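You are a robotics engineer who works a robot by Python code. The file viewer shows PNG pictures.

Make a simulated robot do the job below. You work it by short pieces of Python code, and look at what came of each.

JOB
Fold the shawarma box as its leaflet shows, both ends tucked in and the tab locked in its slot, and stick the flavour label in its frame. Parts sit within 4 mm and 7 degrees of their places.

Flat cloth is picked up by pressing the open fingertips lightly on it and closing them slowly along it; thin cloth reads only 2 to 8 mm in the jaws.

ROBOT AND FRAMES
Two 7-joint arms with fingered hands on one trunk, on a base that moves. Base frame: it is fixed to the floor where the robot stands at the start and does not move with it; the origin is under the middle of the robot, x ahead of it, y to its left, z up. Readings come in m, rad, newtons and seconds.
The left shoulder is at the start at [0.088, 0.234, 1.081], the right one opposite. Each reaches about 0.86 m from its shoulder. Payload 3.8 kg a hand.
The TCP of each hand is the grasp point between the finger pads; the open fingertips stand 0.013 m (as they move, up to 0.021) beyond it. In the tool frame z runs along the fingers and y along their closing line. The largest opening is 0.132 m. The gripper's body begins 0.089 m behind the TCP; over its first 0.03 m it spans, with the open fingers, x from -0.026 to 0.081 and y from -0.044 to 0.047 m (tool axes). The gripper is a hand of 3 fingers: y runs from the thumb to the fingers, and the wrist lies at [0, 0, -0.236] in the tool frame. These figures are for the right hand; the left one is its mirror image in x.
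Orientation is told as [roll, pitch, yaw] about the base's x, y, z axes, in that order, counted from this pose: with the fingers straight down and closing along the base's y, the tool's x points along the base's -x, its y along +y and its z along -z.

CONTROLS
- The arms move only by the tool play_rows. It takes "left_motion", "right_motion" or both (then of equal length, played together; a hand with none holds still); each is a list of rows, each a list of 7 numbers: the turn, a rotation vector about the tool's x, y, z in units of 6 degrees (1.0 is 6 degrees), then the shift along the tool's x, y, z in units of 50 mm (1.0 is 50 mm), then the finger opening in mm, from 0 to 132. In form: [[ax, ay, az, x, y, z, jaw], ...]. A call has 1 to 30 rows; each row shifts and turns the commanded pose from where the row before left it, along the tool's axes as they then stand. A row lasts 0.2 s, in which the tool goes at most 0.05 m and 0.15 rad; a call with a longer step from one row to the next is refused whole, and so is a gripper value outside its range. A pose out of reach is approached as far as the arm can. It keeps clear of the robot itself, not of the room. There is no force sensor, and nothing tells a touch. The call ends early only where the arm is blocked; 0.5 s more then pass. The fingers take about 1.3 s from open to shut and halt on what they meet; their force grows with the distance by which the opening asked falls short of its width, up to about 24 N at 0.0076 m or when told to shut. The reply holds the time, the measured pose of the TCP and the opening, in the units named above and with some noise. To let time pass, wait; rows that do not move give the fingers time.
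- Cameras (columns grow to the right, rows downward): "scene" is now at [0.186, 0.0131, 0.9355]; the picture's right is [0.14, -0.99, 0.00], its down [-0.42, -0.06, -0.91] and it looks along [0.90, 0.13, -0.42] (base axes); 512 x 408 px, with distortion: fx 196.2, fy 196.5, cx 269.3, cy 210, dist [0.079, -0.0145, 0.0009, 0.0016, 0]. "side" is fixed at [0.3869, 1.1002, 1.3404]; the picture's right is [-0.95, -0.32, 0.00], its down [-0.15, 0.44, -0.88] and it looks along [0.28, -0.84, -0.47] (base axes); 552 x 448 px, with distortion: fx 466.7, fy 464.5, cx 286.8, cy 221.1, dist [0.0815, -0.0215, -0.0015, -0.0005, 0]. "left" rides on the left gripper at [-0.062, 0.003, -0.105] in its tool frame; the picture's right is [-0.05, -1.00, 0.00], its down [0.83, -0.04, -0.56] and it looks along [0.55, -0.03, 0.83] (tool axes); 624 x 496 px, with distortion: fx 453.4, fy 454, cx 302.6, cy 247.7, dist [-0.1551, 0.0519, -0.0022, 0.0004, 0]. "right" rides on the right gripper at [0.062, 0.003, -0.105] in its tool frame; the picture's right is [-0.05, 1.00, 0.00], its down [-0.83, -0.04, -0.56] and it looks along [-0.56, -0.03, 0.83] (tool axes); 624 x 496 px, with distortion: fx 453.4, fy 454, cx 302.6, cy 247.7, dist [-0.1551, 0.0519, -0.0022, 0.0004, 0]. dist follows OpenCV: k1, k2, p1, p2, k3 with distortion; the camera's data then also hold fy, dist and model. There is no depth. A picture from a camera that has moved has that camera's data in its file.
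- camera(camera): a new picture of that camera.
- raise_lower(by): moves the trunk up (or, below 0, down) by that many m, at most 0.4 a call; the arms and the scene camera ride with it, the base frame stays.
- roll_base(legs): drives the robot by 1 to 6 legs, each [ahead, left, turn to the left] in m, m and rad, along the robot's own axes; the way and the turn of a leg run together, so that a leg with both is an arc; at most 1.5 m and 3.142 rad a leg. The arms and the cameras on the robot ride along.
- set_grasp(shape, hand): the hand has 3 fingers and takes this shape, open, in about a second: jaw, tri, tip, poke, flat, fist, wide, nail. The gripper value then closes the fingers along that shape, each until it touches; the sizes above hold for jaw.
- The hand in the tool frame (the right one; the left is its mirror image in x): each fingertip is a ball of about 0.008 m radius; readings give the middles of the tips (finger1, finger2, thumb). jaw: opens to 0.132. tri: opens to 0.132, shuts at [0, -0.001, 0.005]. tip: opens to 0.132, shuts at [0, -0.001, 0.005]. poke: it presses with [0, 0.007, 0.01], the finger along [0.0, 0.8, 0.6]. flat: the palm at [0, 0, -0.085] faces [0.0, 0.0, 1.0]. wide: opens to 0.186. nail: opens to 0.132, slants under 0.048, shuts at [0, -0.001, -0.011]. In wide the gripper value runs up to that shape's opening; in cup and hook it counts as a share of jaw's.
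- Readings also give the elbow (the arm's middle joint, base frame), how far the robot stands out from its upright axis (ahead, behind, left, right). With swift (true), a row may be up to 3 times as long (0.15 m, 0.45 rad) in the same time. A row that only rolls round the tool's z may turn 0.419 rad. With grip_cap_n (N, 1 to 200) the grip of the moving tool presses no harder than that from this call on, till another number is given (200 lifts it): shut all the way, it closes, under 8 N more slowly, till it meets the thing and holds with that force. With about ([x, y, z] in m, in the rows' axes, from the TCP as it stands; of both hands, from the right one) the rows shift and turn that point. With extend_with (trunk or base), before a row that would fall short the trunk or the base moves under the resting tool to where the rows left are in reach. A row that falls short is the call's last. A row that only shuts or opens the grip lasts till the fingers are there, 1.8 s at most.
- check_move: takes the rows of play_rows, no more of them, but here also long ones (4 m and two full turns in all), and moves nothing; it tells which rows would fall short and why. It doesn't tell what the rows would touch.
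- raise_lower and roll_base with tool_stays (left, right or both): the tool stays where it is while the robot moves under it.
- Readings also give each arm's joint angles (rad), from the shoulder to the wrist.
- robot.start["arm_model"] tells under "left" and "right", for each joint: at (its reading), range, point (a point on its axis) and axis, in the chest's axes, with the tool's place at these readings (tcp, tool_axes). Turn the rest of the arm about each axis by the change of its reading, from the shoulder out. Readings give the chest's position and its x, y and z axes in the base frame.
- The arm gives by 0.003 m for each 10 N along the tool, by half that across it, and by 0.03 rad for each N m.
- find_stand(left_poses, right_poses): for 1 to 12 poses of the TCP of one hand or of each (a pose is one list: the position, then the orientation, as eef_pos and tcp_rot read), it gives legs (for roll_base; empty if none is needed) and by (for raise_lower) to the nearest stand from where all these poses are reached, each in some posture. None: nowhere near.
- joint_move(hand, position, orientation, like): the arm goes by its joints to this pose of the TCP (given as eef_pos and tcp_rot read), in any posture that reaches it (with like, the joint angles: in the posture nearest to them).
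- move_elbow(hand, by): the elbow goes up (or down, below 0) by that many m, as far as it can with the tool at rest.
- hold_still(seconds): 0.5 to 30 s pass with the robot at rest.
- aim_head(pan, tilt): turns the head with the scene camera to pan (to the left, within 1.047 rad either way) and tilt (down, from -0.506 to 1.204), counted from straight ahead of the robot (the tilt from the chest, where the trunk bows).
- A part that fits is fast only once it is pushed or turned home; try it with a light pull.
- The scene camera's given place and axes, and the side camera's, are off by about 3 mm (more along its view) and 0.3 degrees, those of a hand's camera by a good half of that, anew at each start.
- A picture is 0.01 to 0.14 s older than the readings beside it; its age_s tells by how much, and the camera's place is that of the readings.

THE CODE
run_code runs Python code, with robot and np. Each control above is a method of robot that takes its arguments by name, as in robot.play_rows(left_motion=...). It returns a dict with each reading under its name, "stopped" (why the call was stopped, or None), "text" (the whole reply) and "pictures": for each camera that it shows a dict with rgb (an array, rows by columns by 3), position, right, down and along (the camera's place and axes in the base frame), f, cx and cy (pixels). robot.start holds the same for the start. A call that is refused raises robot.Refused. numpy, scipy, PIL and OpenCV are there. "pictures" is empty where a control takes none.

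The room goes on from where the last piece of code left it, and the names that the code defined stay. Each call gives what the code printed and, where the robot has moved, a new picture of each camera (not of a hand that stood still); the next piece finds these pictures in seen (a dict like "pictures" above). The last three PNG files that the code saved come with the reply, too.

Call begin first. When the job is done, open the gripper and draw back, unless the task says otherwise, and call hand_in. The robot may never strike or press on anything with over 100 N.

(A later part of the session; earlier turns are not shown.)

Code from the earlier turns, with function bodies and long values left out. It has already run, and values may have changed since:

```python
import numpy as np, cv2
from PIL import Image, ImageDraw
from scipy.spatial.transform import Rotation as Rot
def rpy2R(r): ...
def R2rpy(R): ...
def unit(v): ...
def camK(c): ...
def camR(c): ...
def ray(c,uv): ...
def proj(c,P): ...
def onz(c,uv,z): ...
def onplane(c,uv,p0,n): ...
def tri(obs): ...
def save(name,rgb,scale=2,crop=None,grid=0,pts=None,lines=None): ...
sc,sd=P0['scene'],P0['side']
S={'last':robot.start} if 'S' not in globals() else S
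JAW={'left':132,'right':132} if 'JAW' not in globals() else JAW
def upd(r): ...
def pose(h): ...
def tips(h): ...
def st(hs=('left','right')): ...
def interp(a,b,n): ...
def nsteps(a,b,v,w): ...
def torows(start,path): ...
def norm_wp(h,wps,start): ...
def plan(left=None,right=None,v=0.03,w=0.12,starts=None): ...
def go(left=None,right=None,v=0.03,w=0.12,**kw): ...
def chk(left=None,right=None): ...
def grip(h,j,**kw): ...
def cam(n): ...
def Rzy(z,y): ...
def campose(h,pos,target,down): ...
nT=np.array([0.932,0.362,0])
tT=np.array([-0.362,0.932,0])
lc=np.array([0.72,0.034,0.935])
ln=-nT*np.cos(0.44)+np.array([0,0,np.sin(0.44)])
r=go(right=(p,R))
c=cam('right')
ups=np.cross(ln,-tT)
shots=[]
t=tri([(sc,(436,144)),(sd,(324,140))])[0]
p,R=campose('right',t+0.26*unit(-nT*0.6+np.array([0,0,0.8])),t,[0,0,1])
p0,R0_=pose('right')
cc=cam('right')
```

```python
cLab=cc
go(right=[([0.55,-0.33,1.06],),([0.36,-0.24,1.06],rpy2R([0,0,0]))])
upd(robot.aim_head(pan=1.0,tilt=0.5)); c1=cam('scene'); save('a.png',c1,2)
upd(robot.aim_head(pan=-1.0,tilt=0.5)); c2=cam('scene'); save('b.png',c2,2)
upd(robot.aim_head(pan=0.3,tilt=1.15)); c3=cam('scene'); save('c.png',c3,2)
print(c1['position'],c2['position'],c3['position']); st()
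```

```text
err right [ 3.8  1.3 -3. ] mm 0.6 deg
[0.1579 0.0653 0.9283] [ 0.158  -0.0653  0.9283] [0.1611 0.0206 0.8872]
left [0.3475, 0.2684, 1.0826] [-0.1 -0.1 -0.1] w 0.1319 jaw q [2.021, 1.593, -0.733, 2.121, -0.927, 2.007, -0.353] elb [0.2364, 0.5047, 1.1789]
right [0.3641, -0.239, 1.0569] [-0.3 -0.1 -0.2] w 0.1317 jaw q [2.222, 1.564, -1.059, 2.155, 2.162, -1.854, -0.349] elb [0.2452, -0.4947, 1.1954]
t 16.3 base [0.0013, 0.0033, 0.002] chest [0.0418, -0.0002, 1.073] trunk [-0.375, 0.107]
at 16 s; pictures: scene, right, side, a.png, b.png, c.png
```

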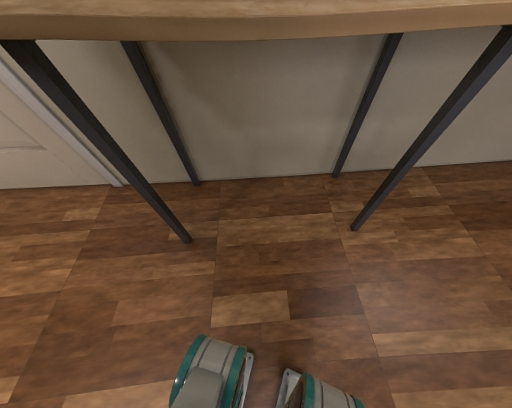

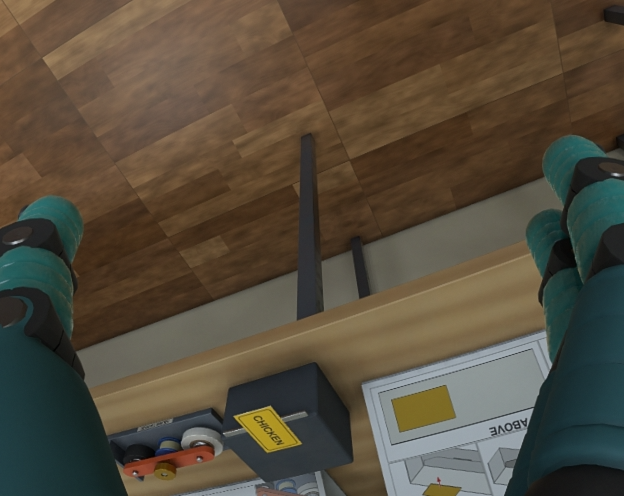

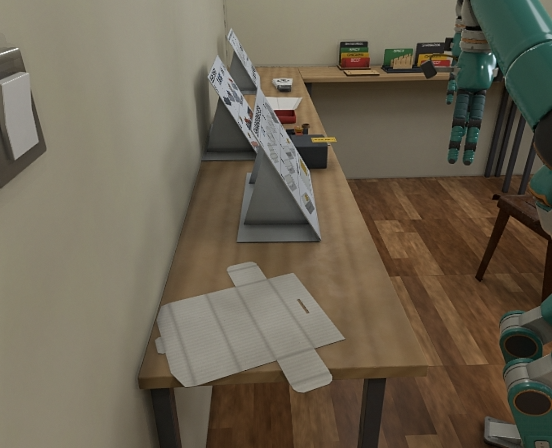

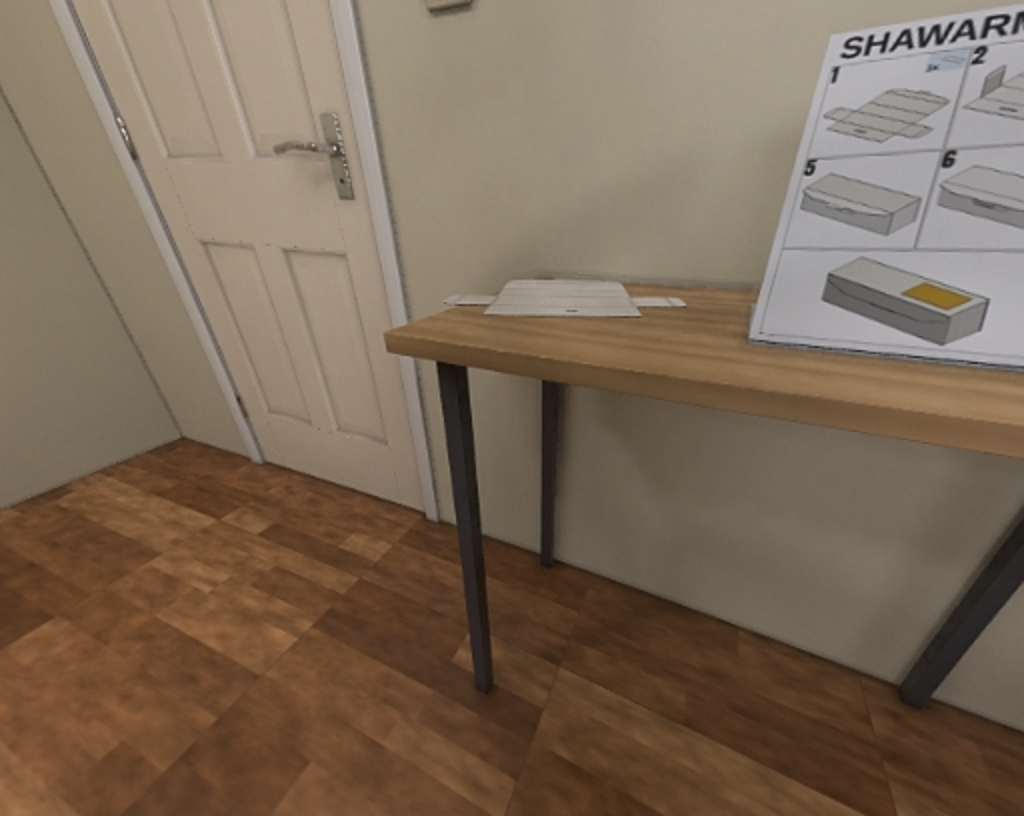

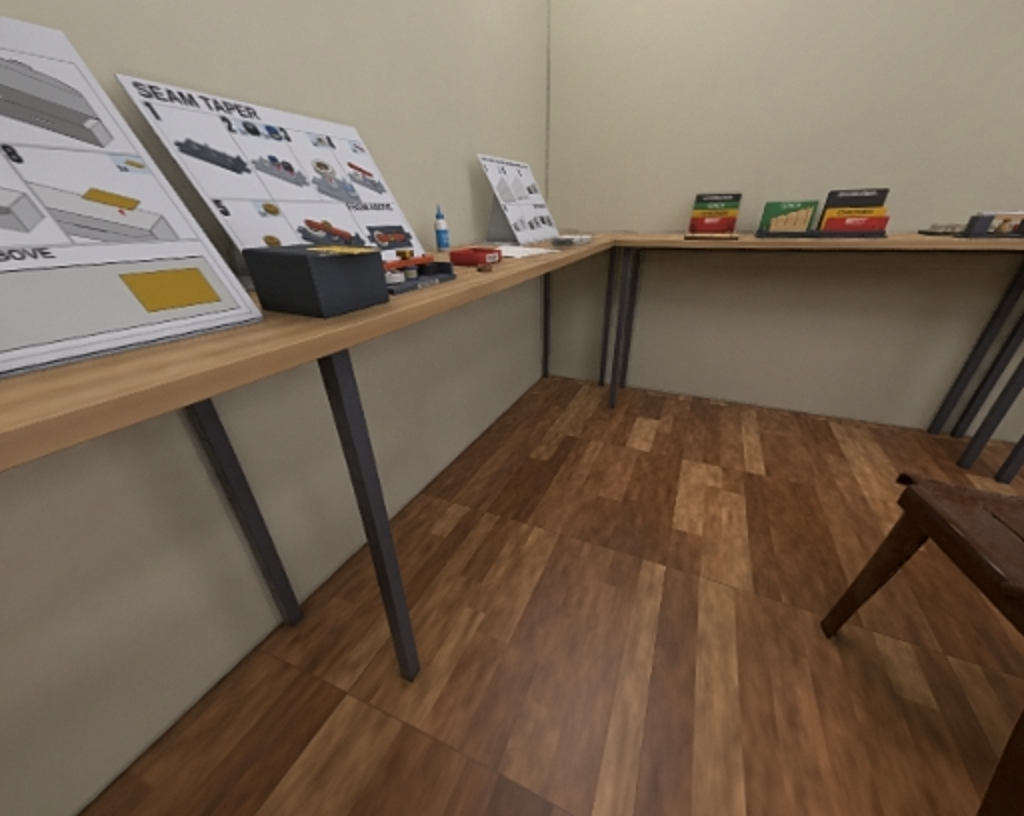

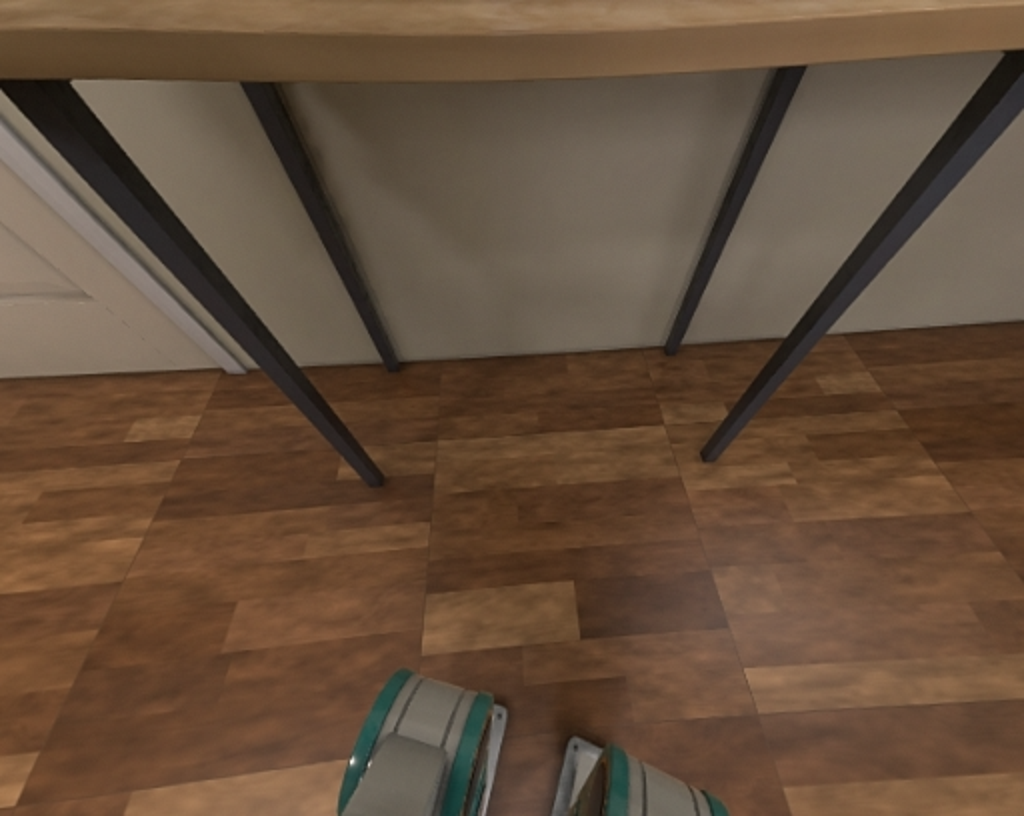

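```python
upd(robot.aim_head(pan=0.5,tilt=0.45))
def raw(h,rows,**kw):
    r=upd(robot.play_rows(**{h+'_motion':rows},**kw)); print(r[h+'_eef_pos'],np.round(np.degrees(r[h+'_tcp_rot']),2),r['time_s']); return r
J=132
for i in range(2): raw('right',[[0,0,0,0,0,0,J]])
for i in range(2):
    raw('right',[[0,0,0,0,-0.5,0,J]]*6)
    raw('right',[[0,0,0,0,0.5,0,J]]*6)
raw('right',[[0,0,0,-0.02,0,0,J]])
raw('right',[[0,0,0,-0.02,0,0,J]])
raw('right',[[0,0,0,-0.02,0,0,J]])
raw('right',[[0,0,0,0.06,0,0,J]])
raw('right',[[0,0,0,0,0,0.02,J]])
raw('right',[[0,0,0,0,0,0.02,J]])
raw('right',[[0,0,0,0,0,-0.04,J]])
```

```text
[0.3641, -0.2389, 1.0569] [-0.29 -0.11 -0.23] 17.9
[0.3641, -0.239, 1.0569] [-0.29 -0.11 -0.23] 18.2
[0.3632, -0.3869, 1.0595] [-0.17 -0.11 -0.23] 19.9
[0.3625, -0.237, 1.0575] [-0.4   0.06 -0.29] 21.7
[0.3618, -0.388, 1.0587] [-0.11  0.11 -0.17] 23.3
[0.3625, -0.2368, 1.0583] [-0.46 -0.06 -0.17] 25.0
[0.3639, -0.237, 1.0597] [-0.34  0.   -0.29] 25.6
[0.3652, -0.238, 1.0601] [-0.34  0.   -0.29] 26.1
[0.3652, -0.238, 1.06] [-0.34  0.   -0.29] 26.4
[0.3616, -0.2386, 1.0616] [-0.34  0.   -0.29] 27.0
[0.3618, -0.2374, 1.058] [-0.34  0.   -0.29] 27.6
[0.3619, -0.2372, 1.0558] [-0.34  0.   -0.29] 28.1
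[0.3629, -0.2369, 1.059] [-0.34  0.   -0.29] 28.6
at 29 s; pictures: scene, side
```

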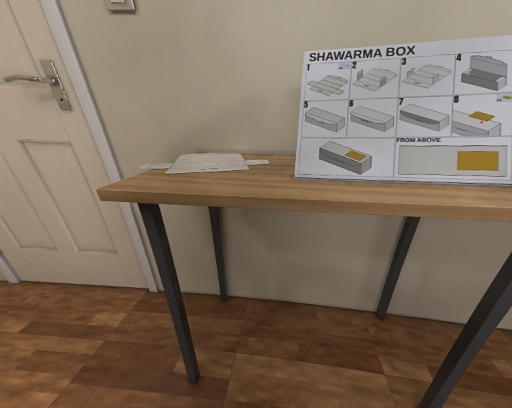

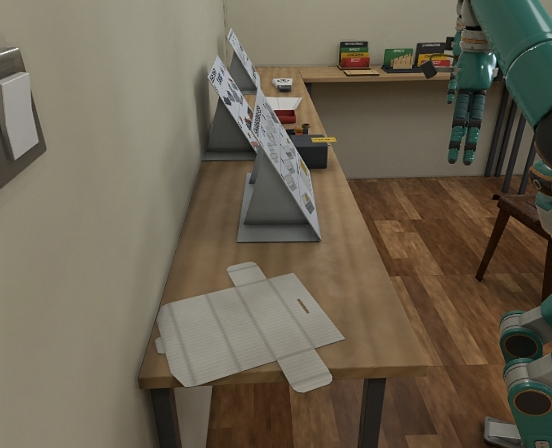

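```python
lib3 = r'''
CMD={} if 'CMD' not in globals() else CMD
def resync(hs=('left','right')):
    for h in hs: CMD[h]=pose(h)
def cpose(h): return CMD[h]
def play(paths,quiet=False,**kw):
    rows={h:torows(CMD[h],paths[h]) for h in paths}
    n=len(next(iter(rows.values())))
    for i in range(0,n,30):
        r=upd(robot.play_rows(**{h+'_motion':rows[h][i:i+30] for h in rows},**kw))
        k=min(i+30,n)-1
        for h in rows: JAW[h]=paths[h][k][2]; CMD[h]=paths[h][k][:2]
        if r.get('stopped'):
            print(r['text']); resync(list(paths)); raise RuntimeError('stopped')
    for h in paths:
        p,R=pose(h);q,Q=CMD[h]
        e=(p-q)*1000; a=np.degrees(Rot.from_matrix(R@Q.T).as_rotvec())
        if not quiet or np.linalg.norm(e)>3.5: print(' ',h,'at',np.round(toT(p)*1000,1),'err(T)',np.round(RT.T@e,1),'rot',np.round(RT.T@a,1),'w',S['last'][h+'_gripper_width'])
        if np.linalg.norm(e)>8: print(r['text'])
    return r
def go(left=None,right=None,v=0.03,w=0.12,quiet=False,**kw):
    st0,paths=plan(left,right,v,w,starts={h:(*CMD[h],JAW[h]) for h in CMD})
    return play(paths,quiet,**kw)
def chk(left=None,right=None):
    st0,paths=plan(left,right,0.3,0.6,starts={h:(*CMD[h],JAW[h]) for h in CMD})
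    r=robot.check_move(**{h+'_motion':torows(st0[h],paths[h]) for h in paths}); print(r['text']); return r
def fromT(*p):
    p=np.array(p[0] if len(p)==1 else p,float); return OT+p@RT.T
def toT(p): return (np.array(p,float)-OT)@RT
def Rz(a): return Rot.from_euler('z',a,degrees=True).as_matrix()
def Ry(a): return Rot.from_euler('y',a,degrees=True).as_matrix()
def Rx(a): return Rot.from_euler('x',a,degrees=True).as_matrix()
def drive(X,Y,hd,**kw):
    x,y,h=S['last']['robot x, y, heading']; t=fromT(X,Y,0); H=np.arctan2(RT[1,0],RT[0,0])+np.radians(hd)
    d=t[:2]-[x,y]; dh=H-h
    c,s=np.cos(h),np.sin(h); loc=np.array([c*d[0]+s*d[1],-s*d[0]+c*d[1]])
    if abs(dh)>1e-3:
        M=np.array([[np.sin(dh),-(1-np.cos(dh))],[1-np.cos(dh),np.sin(dh)]])/dh; loc=np.linalg.solve(M,loc)
    r=upd(robot.roll_base(legs=[[float(loc[0]),float(loc[1]),float(dh)]],**kw))
    x,y,h=r['robot x, y, heading']; print('base T',toT([x,y,0])[:2],np.degrees(h-np.arctan2(RT[1,0],RT[0,0])))
    return r
'''
open('lib3.py','w').write(lib3); exec(lib3)
OT=np.array([0.351,0.519,0.80]); RT=Rz(21.2)
r=upd(robot.raise_lower(by=0.10)); st()
r=drive(-0.38,-0.12,0); st(); print(r['text'])
upd(robot.aim_head(pan=0.0,tilt=0.5)); resync()
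```

```text
left [0.3498, 0.2671, 1.18] [-0.1  0.2  0.2] w 0.1319 jaw q [1.644, 1.405, -0.752, 1.979, -1.082, 2.004, -0.457] elb [0.2088, 0.4918, 1.2802]
right [0.3638, -0.2376, 1.1542] [-0.1  0.2 -0.2] w 0.1317 jaw q [1.587, 1.281, -0.726, 1.988, 1.979, -1.997, -0.372] elb [0.2411, -0.4735, 1.2599]
t 30.4 base [0.0013, 0.0033, 0.002] chest [-0.0102, 0.0007, 1.1777] trunk [-0.475, 0.007]
base T [-0.3844 -0.128 ] 0.28591731740586984
left [0.2682, 0.6382, 1.1829] [ 0.  -0.1 21.4] w 0.1319 jaw q [1.646, 1.407, -0.75, 1.979, -1.082, 2.005, -0.457] elb [0.052, 0.7952, 1.2786]
right [0.4639, 0.1722, 1.1584] [-0.3 -0.1 21.2] w 0.1317 jaw q [1.592, 1.281, -0.724, 1.99, 1.983, -2.0, -0.372] elb [0.4364, -0.0938, 1.2617]
t 33.6 base [0.0389, 0.2607, 0.375] chest [0.0306, 0.2584, 1.1773] trunk [-0.475, 0.007]
time_s: 33.6
left_eef_pos: [0.2682, 0.6382, 1.1829]
left_tcp_rot: [0.0, -0.002, 0.374]
left_gripper_width: 0.1319
left_shape: jaw
left_fingertips: [[-0.0121, 0.0743, 0.0057], [0.0126, 0.074, 0.0046], [-0.0002, -0.0748, 0.0038]]
left_joint angles: [1.646, 1.407, -0.75, 1.979, -1.082, 2.005, -0.457]
left_elbow: [0.052, 0.7952, 1.2786]
right_eef_pos: [0.4639, 0.1722, 1.1584]
right_tcp_rot: [-0.005, -0.002, 0.37]
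right_gripper_width: 0.1317
right_shape: jaw
right_fingertips: [[0.0118, 0.0738, 0.0053], [-0.0114, 0.0739, 0.0043], [0.0003, -0.0746, 0.004]]
right_joint angles: [1.592, 1.281, -0.724, 1.99, 1.983, -2.0, -0.372]
right_elbow: [0.4364, -0.0938, 1.2617]
trunk travel left (down, up): [-0.475, 0.007]
robot x, y, heading: [0.0389, 0.2607, 0.375]
stands out: [0.436, 0.28, 0.565, 0.547]
chest position: [0.0306, 0.2584, 1.1773]
chest axes: [[0.9203, 0.3587, -0.1563], [-0.3632, 0.9317, -0.0004], [0.1455, 0.0572, 0.9877]]
head pan, tilt: [0.497, 0.45]
at 35 s; pictures: scene, right, left, side
```

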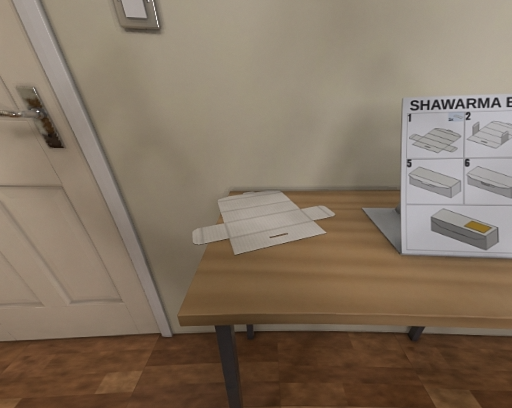

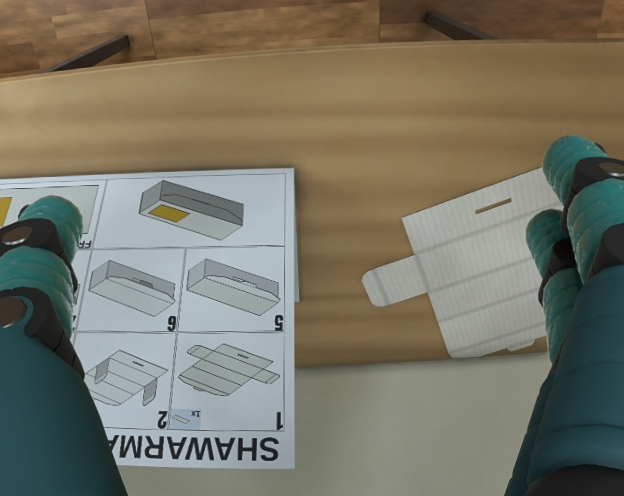

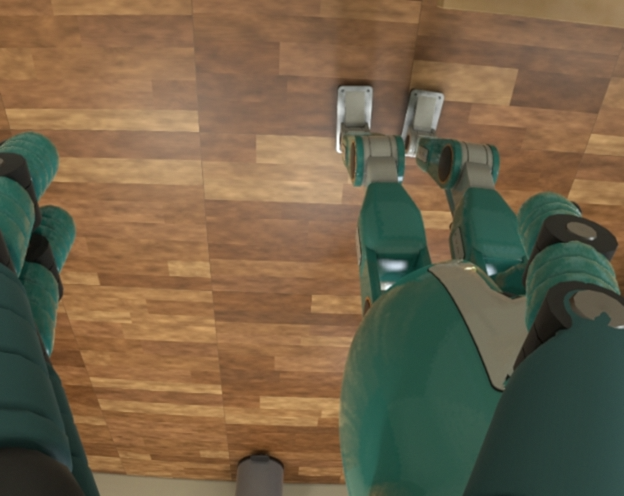

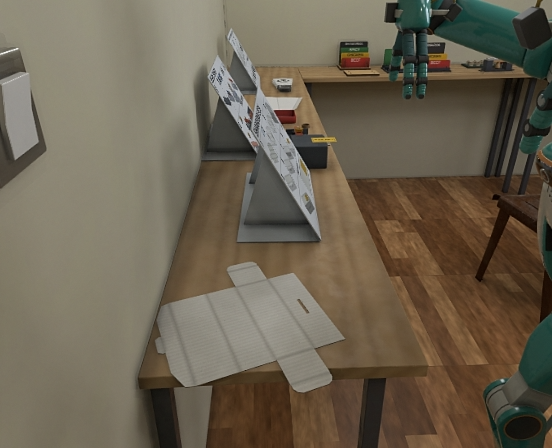

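```python
def dT(*v): return RT@np.array(v,float)
bc=fromT(0.27,-0.12,0)
views=[]
for pos in [(0.10,-0.20,0.33),(0.24,-0.13,0.36)]:
    p,R=campose('right',fromT(pos),bc,dT(0.94,0.35,0)); print(toT(p),np.degrees(R2rpy(RT.T@R)))
    chk(right=(p,R))
```

```text
[ 0.149  -0.1761  0.2209] [ 2.9114  4.053  23.5432]
every row is in reach
right fingertips at the last pose, as now bent (base frame): [[0.494, 0.453, 1.02], [0.511, 0.47, 1.018], [0.607, 0.355, 1.013]]
[ 0.2438 -0.1289  0.2381] [ 1.3776 28.6953 23.653 ]
right hand would fall short: row 2 (row 2: joint 6 at its end (1 is at the shoulder); short by 0.122 m and 0.209 rad; no clear posture reaches the last pose from here; it does with the base 0.2 m ahead and 0.0 to the left; with extend_with the robot looks for a place from which the rows are in reach)
right fingertips at the last pose, as now bent (base frame): [[0.566, 0.531, 1.041], [0.581, 0.546, 1.029], [0.677, 0.432, 1.032]]
at 35 s; pictures: scene, side
```

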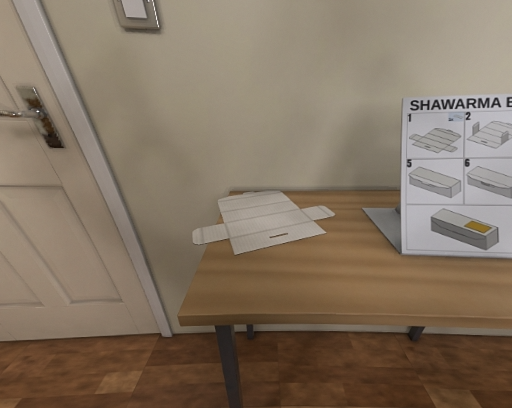

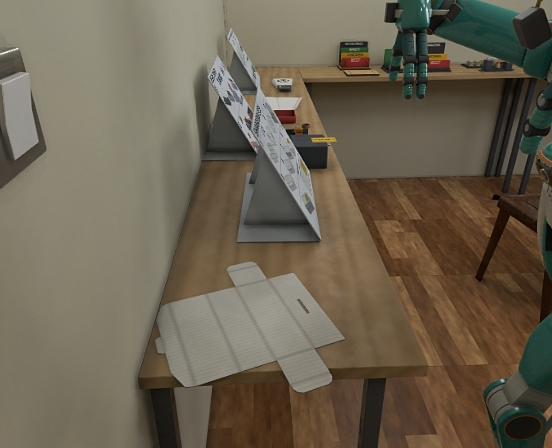

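```python
views=[]
for pos,tg in [((0.10,-0.20,0.33),(0.27,-0.12,0)),((0.13,-0.10,0.24),(0.28,-0.10,0))]:
    p,R=campose('right',fromT(pos),fromT(tg),dT(0.94,0.35,0))
    go(right=(p,R)); robot.hold_still(seconds=0.5); cc=cam('right'); views.append(cc); save(f'v{len(views)}.png',cc,2,grid=50)
st()
```

```text
right at [ 149.3 -176.7  221.9] err(T) [ 0.4 -0.5  1. ] rot [-0.2  0.2 -0.3] w 0.1317
  right at [ 188.8 -102.2  136.5] err(T) [-0.5  0.4  3.1] rot [ 0. -0. -0.] w 0.1317
left [0.2691, 0.6377, 1.1816] [ 0.  -0.1 21.4] w 0.1319 jaw q [1.642, 1.405, -0.752, 1.977, -1.086, 2.004, -0.461] elb [0.0535, 0.7986, 1.2809]
right [0.564, 0.492, 0.9365] [-12.1   4.5  43.6] w 0.1317 jaw q [1.81, -0.079, -1.382, 0.195, 1.491, -1.635, -1.34] elb [0.3557, 0.3062, 1.1842]
t 39.6 base [0.039, 0.2608, 0.375] chest [0.03, 0.2572, 1.1789] trunk [-0.475, 0.007]
at 40 s; pictures: scene, right, side, v1.png, v2.png
```

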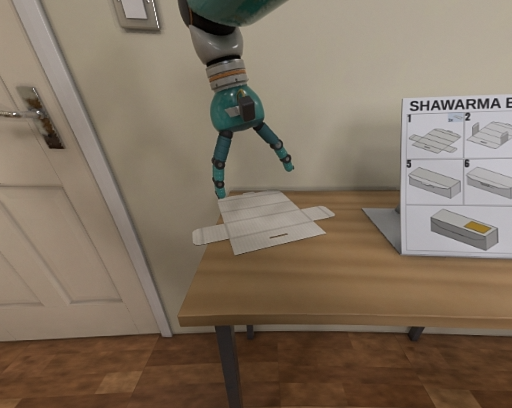

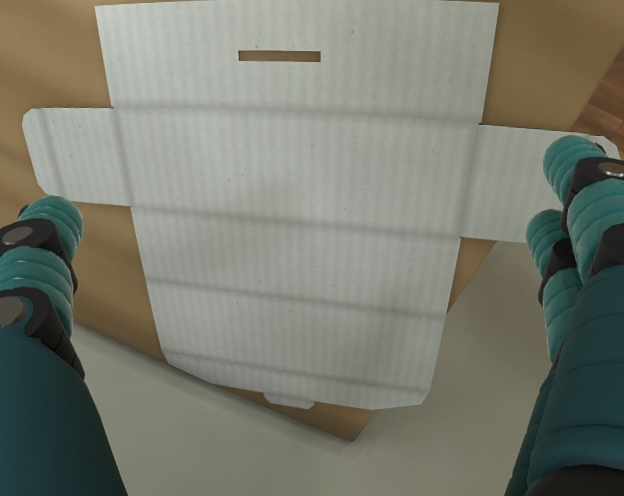

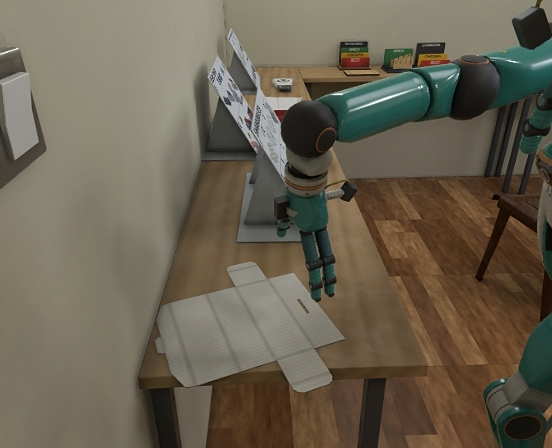

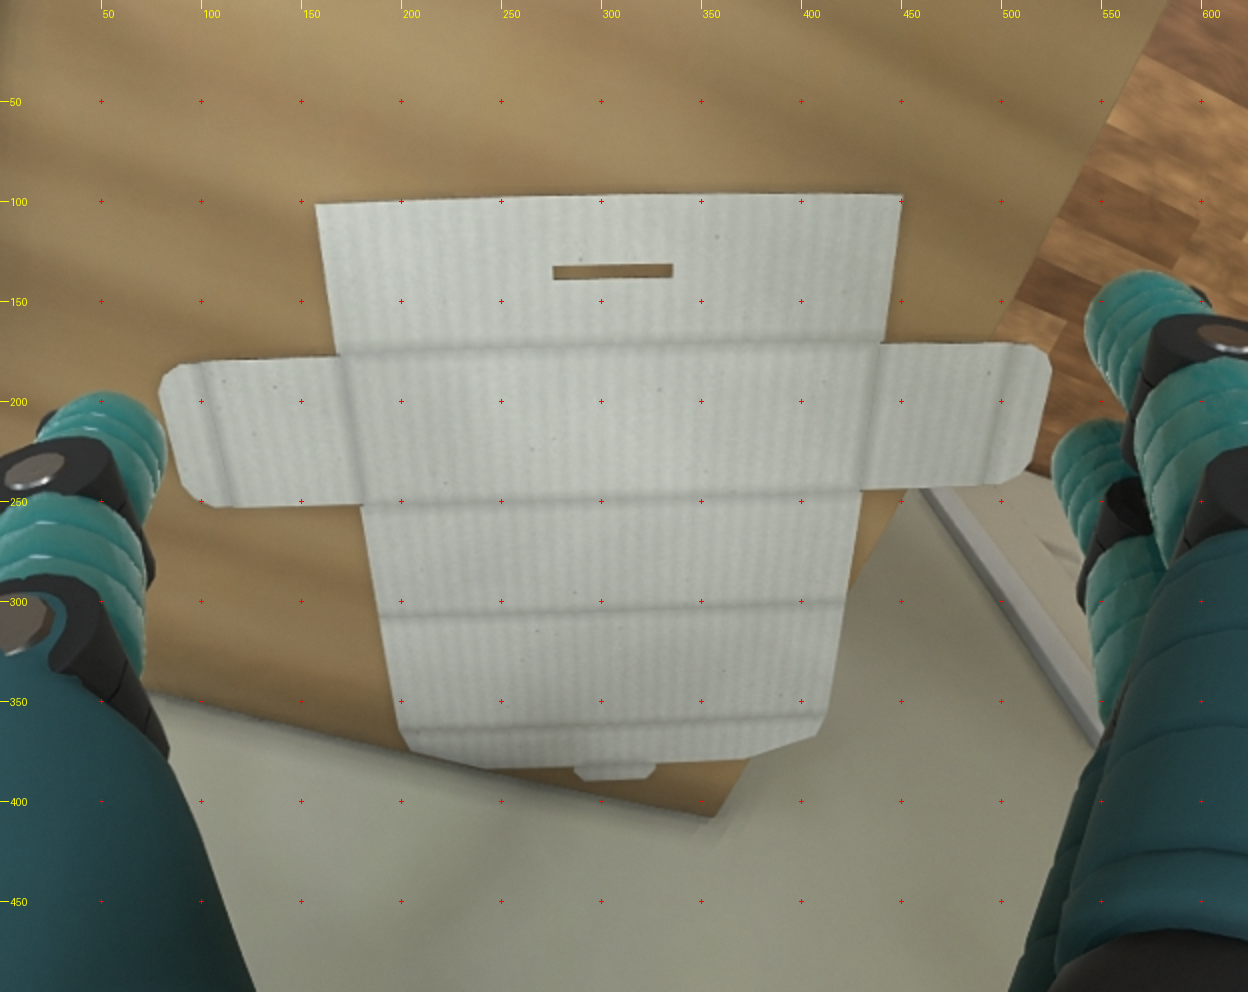

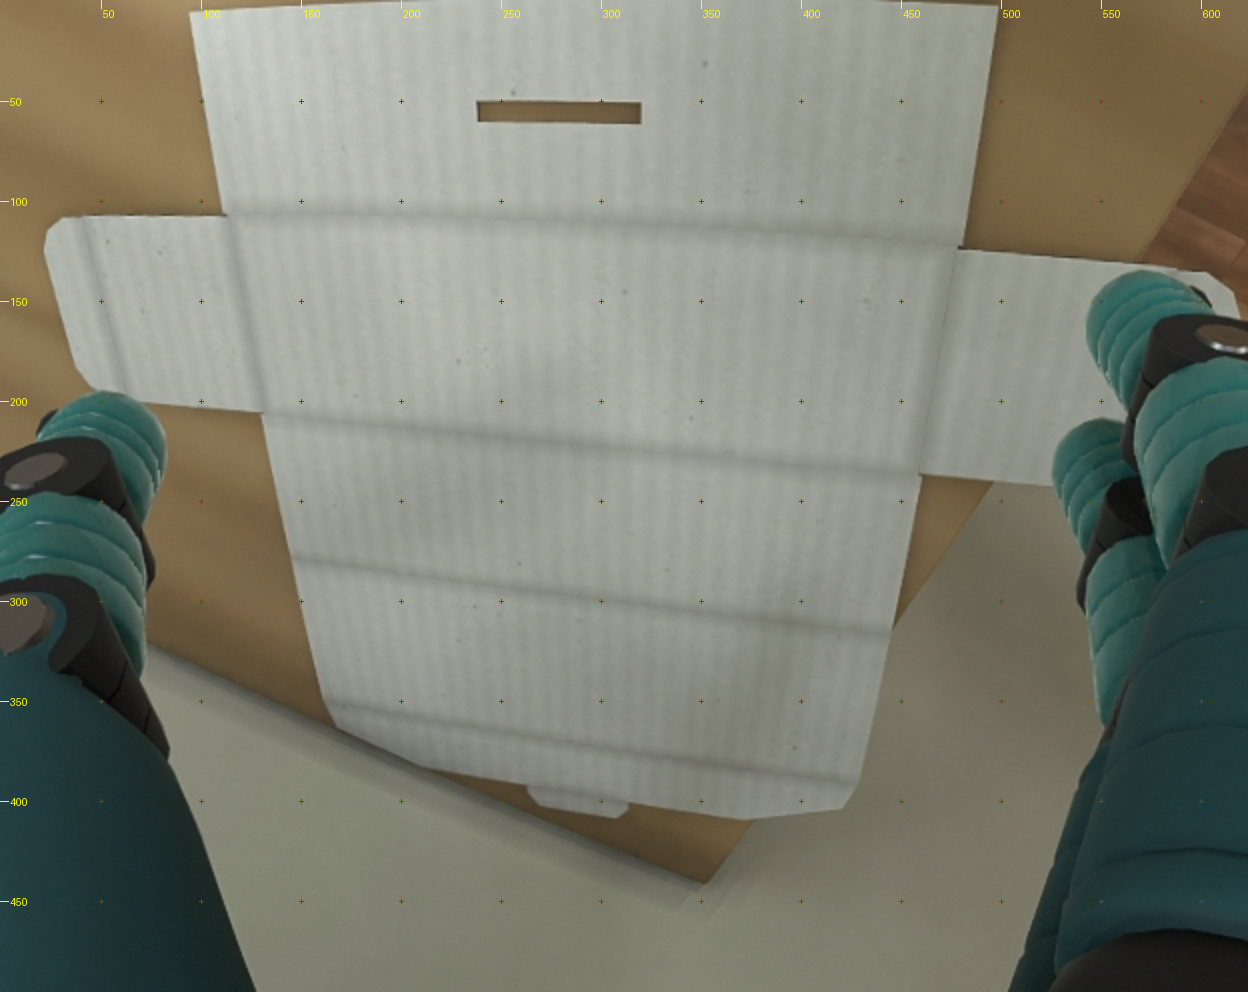

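```python
v1,v2=views
pairs={'FR':((157,102),(94.5,6)),'FL':((450.5,96.5),(498,3)),'slotR_f':((275.5,132.5),(238,50)),'slotL_b':((336,138),(320,61)),'bR':((180,252.5),(130.5,206)),'bL':((430,245),(459.5,237)),'tblBL':((356,407.5),(353.5,440))}
for k,(a,b) in pairs.items():
    P,e=tri([(v1,a),(v2,b)]); print(k,toT(P)*1000,np.array(e)*1000)
def ortho(c,name,org,ax,ay,ra,rb,res=0.0004,grid=0.01):
    # picture: right = ax, up = ay
    a=np.arange(ra[0],ra[1],res); b=np.arange(rb[1],rb[0],-res)
    A,B=np.meshgrid(a,b); P=np.array(org)+A.reshape(-1,1)*np.array(ax)+B.reshape(-1,1)*np.array(ay)
    Q=(P-np.array(c['position']))@camR(c).T; x=Q[:,0]/Q[:,2]; y=Q[:,1]/Q[:,2]; r2=x*x+y*y; k1,k2,p1,p2,k3=c['dist']; g=1+k1*r2+k2*r2*r2
    u=c['f']*(x*g+2*p1*x*y+p2*(r2+2*x*x))+c['cx']; v=c['fy']*(y*g+p1*(r2+2*y*y)+2*p2*x*y)+c['cy']
    im=cv2.remap(np.asarray(c['rgb']).astype(np.uint8),u.reshape(A.shape).astype(np.float32),v.reshape(A.shape).astype(np.float32),cv2.INTER_CUBIC)
    if name:
        I=Image.fromarray(im); d=ImageDraw.Draw(I)
        for ga in np.arange(np.ceil(ra[0]/grid),ra[1]/grid)*grid:
            X=(ga-ra[0])/res; k=int(round(ga/grid))
            if k%2==0: d.text((X-8,2),str(int(round(ga*1000))),fill=(255,255,0))
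            for gb in np.arange(np.ceil(rb[0]/grid),rb[1]/grid)*grid:
                Y=(rb[1]-gb)/res; d.ellipse([X-1,Y-1,X+1,Y+1],fill=(255,0,0))
        for gb in np.arange(np.ceil(rb[0]/grid),rb[1]/grid)*grid:
            if int(round(gb/grid))%2==0: d.text((2,(rb[1]-gb)/res-5),str(int(round(gb*1000))),fill=(255,255,0))
        I.save(name)
    return im
for zz in (0.0,0.002,0.004):
  for v,a,b in ((v1,(157,102),(450.5,96.5)),(v2,(94.5,6),(498,3))):
    A=toT(onz(v,a,0.8+zz));B=toT(onz(v,b,0.8+zz)); print(zz,A*1000,B*1000,np.linalg.norm(A-B),np.degrees(np.arctan2(-(B-A)[0],(B-A)[1])))
```

```text
FR [ 190.8123 -261.3792    0.117 ] [0.0306 0.0306]
FL [115.8456 -61.0115  -0.5628] [0.4567 0.4567]
slotR_f [ 184.8975 -173.1867    0.0382] [0.0023 0.0023]
slotL_b [ 173.6937 -129.5685    1.4513] [0.1405 0.1405]
bR [ 306.4243 -217.1659    1.4024] [0.3106 0.3106]
bL [231.6143 -19.1478   2.8123] [0.0681 0.0681]
tblBL [444.0122   5.8137  -5.1236] [0.1436 0.1436]
0.0 [ 190.8763 -261.4045    0.    ] [115.4005 -61.0529   0.    ] 0.2140965972171923 20.642237898894408
0.0 [ 190.8101 -261.4503    0.    ] [116.3011 -61.2783   0.    ] 0.21358943283551107 20.41653294703564
0.002 [ 190.3243 -261.0261    2.    ] [115.3038 -61.8833   2.    ] 0.21280491337274463 20.642237898894376
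0.002 [ 190.3101 -260.1112    2.    ] [116.4155 -61.5901   2.    ] 0.21182787050284704 20.41653294703564
0.004 [ 189.7723 -260.6477    4.    ] [115.2072 -62.7136   4.    ] 0.21151322952829696 20.6422378988944
0.004 [ 189.81   -258.7721    4.    ] [116.53   -61.9018   4.    ] 0.21006630817018293 20.41653294703563
at 40 s; pictures: none, as the robot has not moved
```

```python
RB=RT@Rz(20.55); mid=fromT(0.153,-0.1613,0.001); OB=mid+RB@[0.092,0,0]
_=ortho(v1,'a.png',OB,-RB[:,1],RB[:,0],(-0.2,0.2),(-0.11,0.23),0.00033)
_=ortho(v2,'b.png',OB,-RB[:,1],RB[:,0],(-0.2,0.2),(-0.11,0.23),0.00033)
for uv in [(580,1),(497,163),(459,243),(372,381),(356,407.5),(200,372),(80,347)]: print(toT(onz(v1,uv,0.7995))*1000)
```

```text
[19.6741 -2.624  -0.5   ]
[147.7819   0.4661  -0.5   ]
[222.7314   6.566   -0.5   ]
[396.8801   2.6073  -0.5   ]
[439.4438   3.1444  -0.5   ]
[ 438.3459 -169.2946   -0.5   ]
[ 445.9381 -289.7425   -0.5   ]
at 40 s; pictures: a.png, b.png
```

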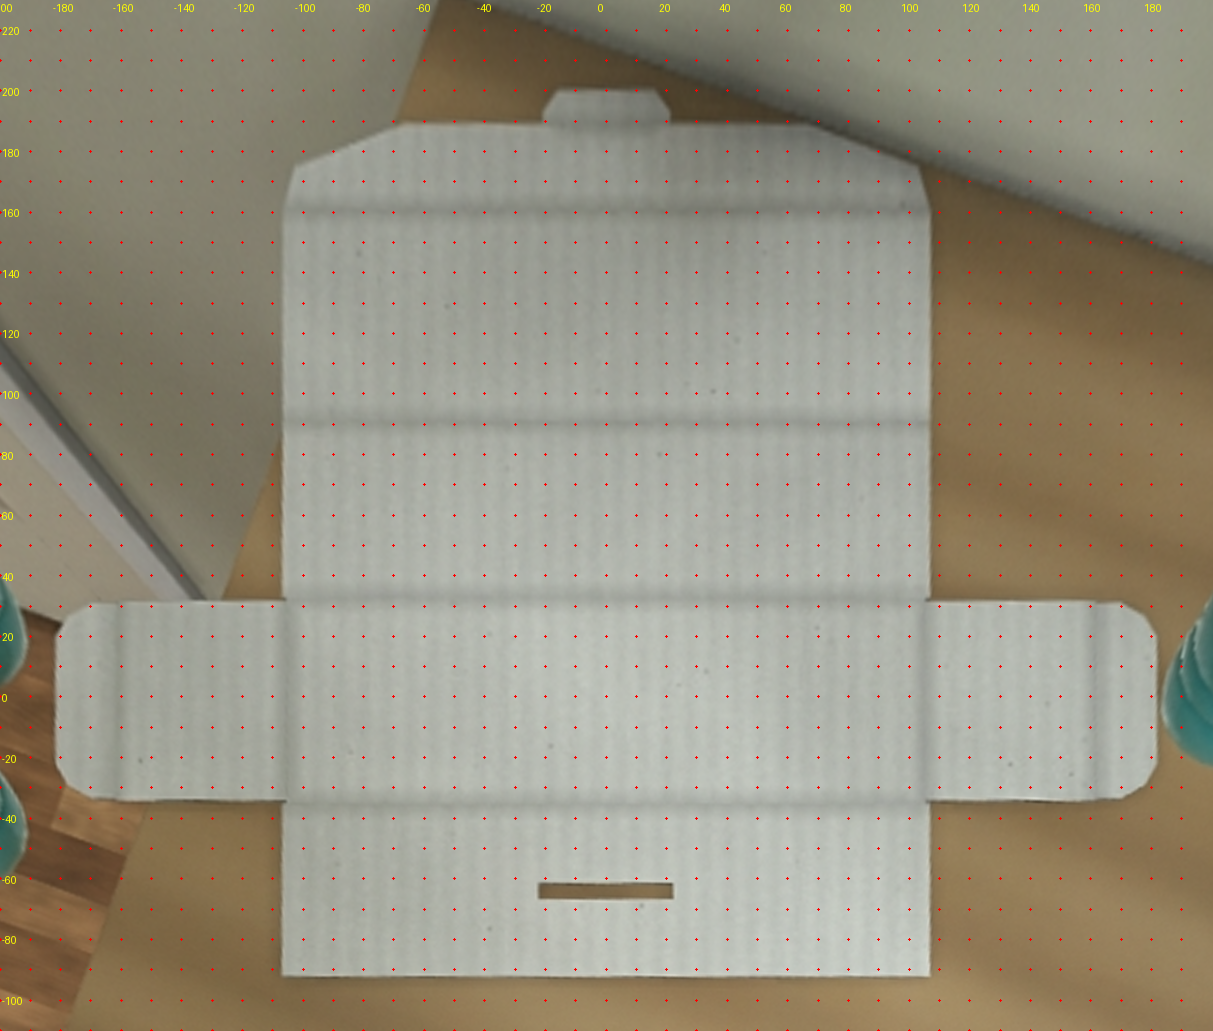

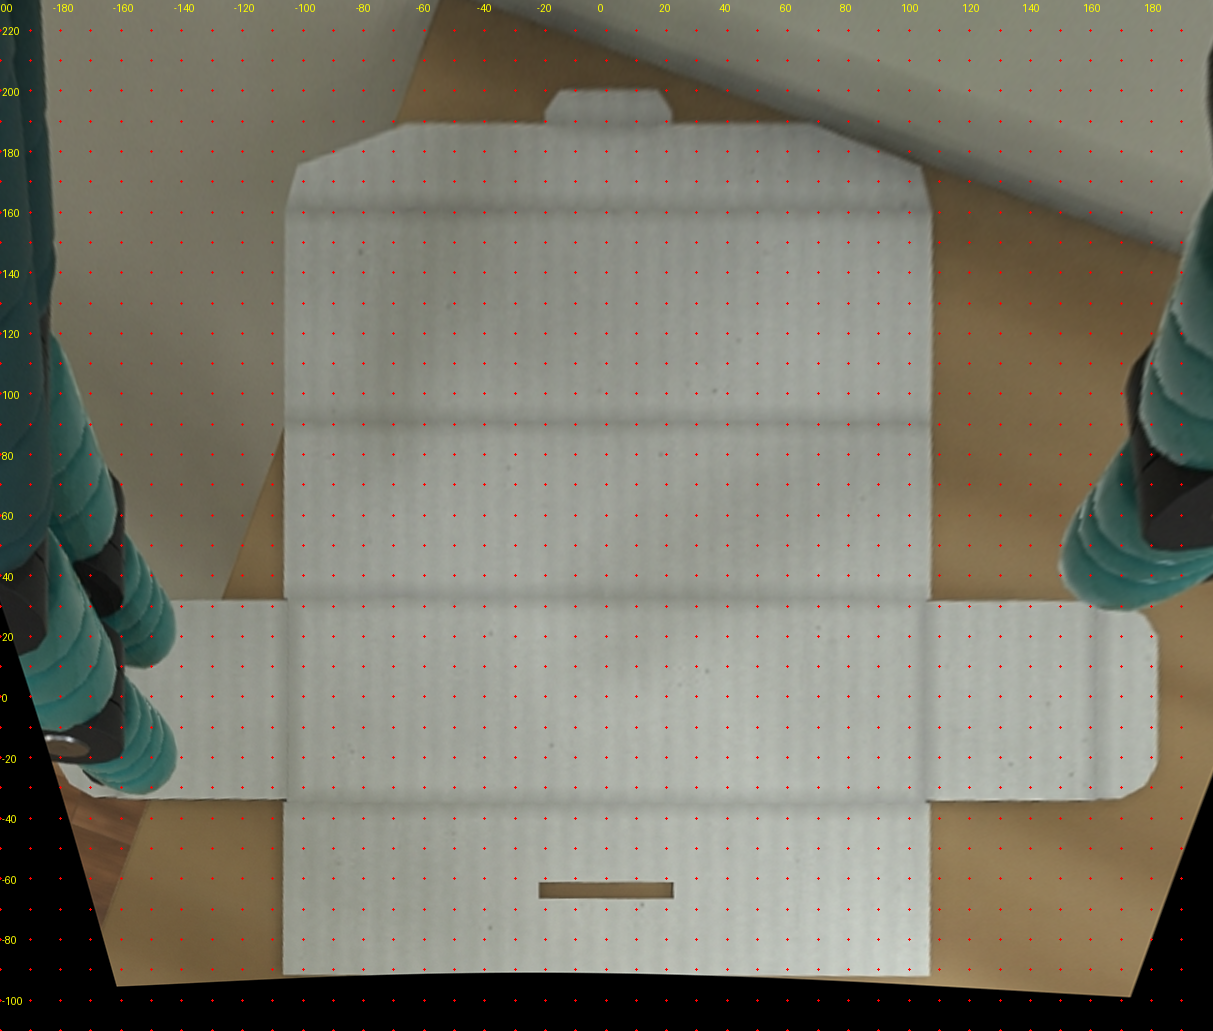

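```python
def RTt(roll=0,pitch=0,yaw=0): return RT@rpy2R(np.radians([roll,pitch,yaw]))
go(right=(fromT(0.02,-0.14,0.17),RTt()))
upd(robot.aim_head(pan=0.0,tilt=0.1))
ims=[]
def snap(label):
    c=cam('scene'); p,R=pose('right'); u,v=proj(c,p-R[:,2]*0.06)[0]
    im=Image.fromarray(c['rgb'].astype(np.uint8)).crop((int(u-90),int(v-90),int(u+90),int(v+90))).resize((400,400),Image.BICUBIC)
    ImageDraw.Draw(im).text((5,5),label,fill=(255,0,0)); ims.append(im); print(label,S['last']['right_fingertips'],S['last']['right_gripper_width'])
for j in (132,60,20,0):
    grip('right',j); snap('jaw %d'%j)
for sh,js in (('tip',(0,)),('poke',(None,)),('flat',(None,)),('nail',(40,0))):
    r=upd(robot.set_grasp(shape=sh,hand='right'))
    for j in js:
        if j is not None: grip('right',j)
        snap(sh+' '+str(j))
W=Image.new('RGB',(1200,1200))
for i,im in enumerate(ims): W.paste(im,((i%3)*400,(i//3)*400))
W.save('a.png')
```

```text
right at [  20.8 -140.7  171.2] err(T) [ 0.8 -0.7  1.2] rot [ 0.2 -0.3 -0.2] w 0.1317
jaw 132 [[0.0118, 0.0738, 0.0053], [-0.0114, 0.0739, 0.0043], [0.0003, -0.0746, 0.004]] 0.1317
jaw 60 [[0.0118, 0.0376, 0.0049], [-0.0118, 0.0372, 0.005], [0.0004, -0.0394, 0.0043]] 0.0593
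jaw 20 [[0.0121, 0.0162, 0.0039], [-0.012, 0.0162, 0.0044], [0.0001, -0.0163, 0.003]] 0.0196
jaw 0 [[0.0114, 0.0029, 0.0029], [-0.0122, 0.0032, 0.0026], [-0.0001, -0.0021, 0.0023]] 0.0002
tip 0 [[0.0116, 0.0023, 0.0048], [-0.0125, 0.0018, 0.005], [0.0001, -0.0045, 0.0028]] 0.0
poke None [[0.0118, 0.0158, -0.0188], [-0.0117, 0.0163, -0.0182], [-0.0004, 0.0264, -0.0141]] 0.0
flat None [[0.012, 0.0121, 0.0146], [-0.0111, 0.0123, 0.0149], [0.0005, 0.0199, 0.0027]] 0.0
nail 40 [[0.0122, 0.0278, -0.011], [-0.0124, 0.0288, -0.011], [-0.0003, -0.029, -0.0115]] 0.0396
nail 0 [[0.0123, 0.0027, -0.0111], [-0.012, 0.0035, -0.011], [0.0004, -0.0073, -0.0124]] 0.0
at 64 s; pictures: scene, right, side, a.png
```

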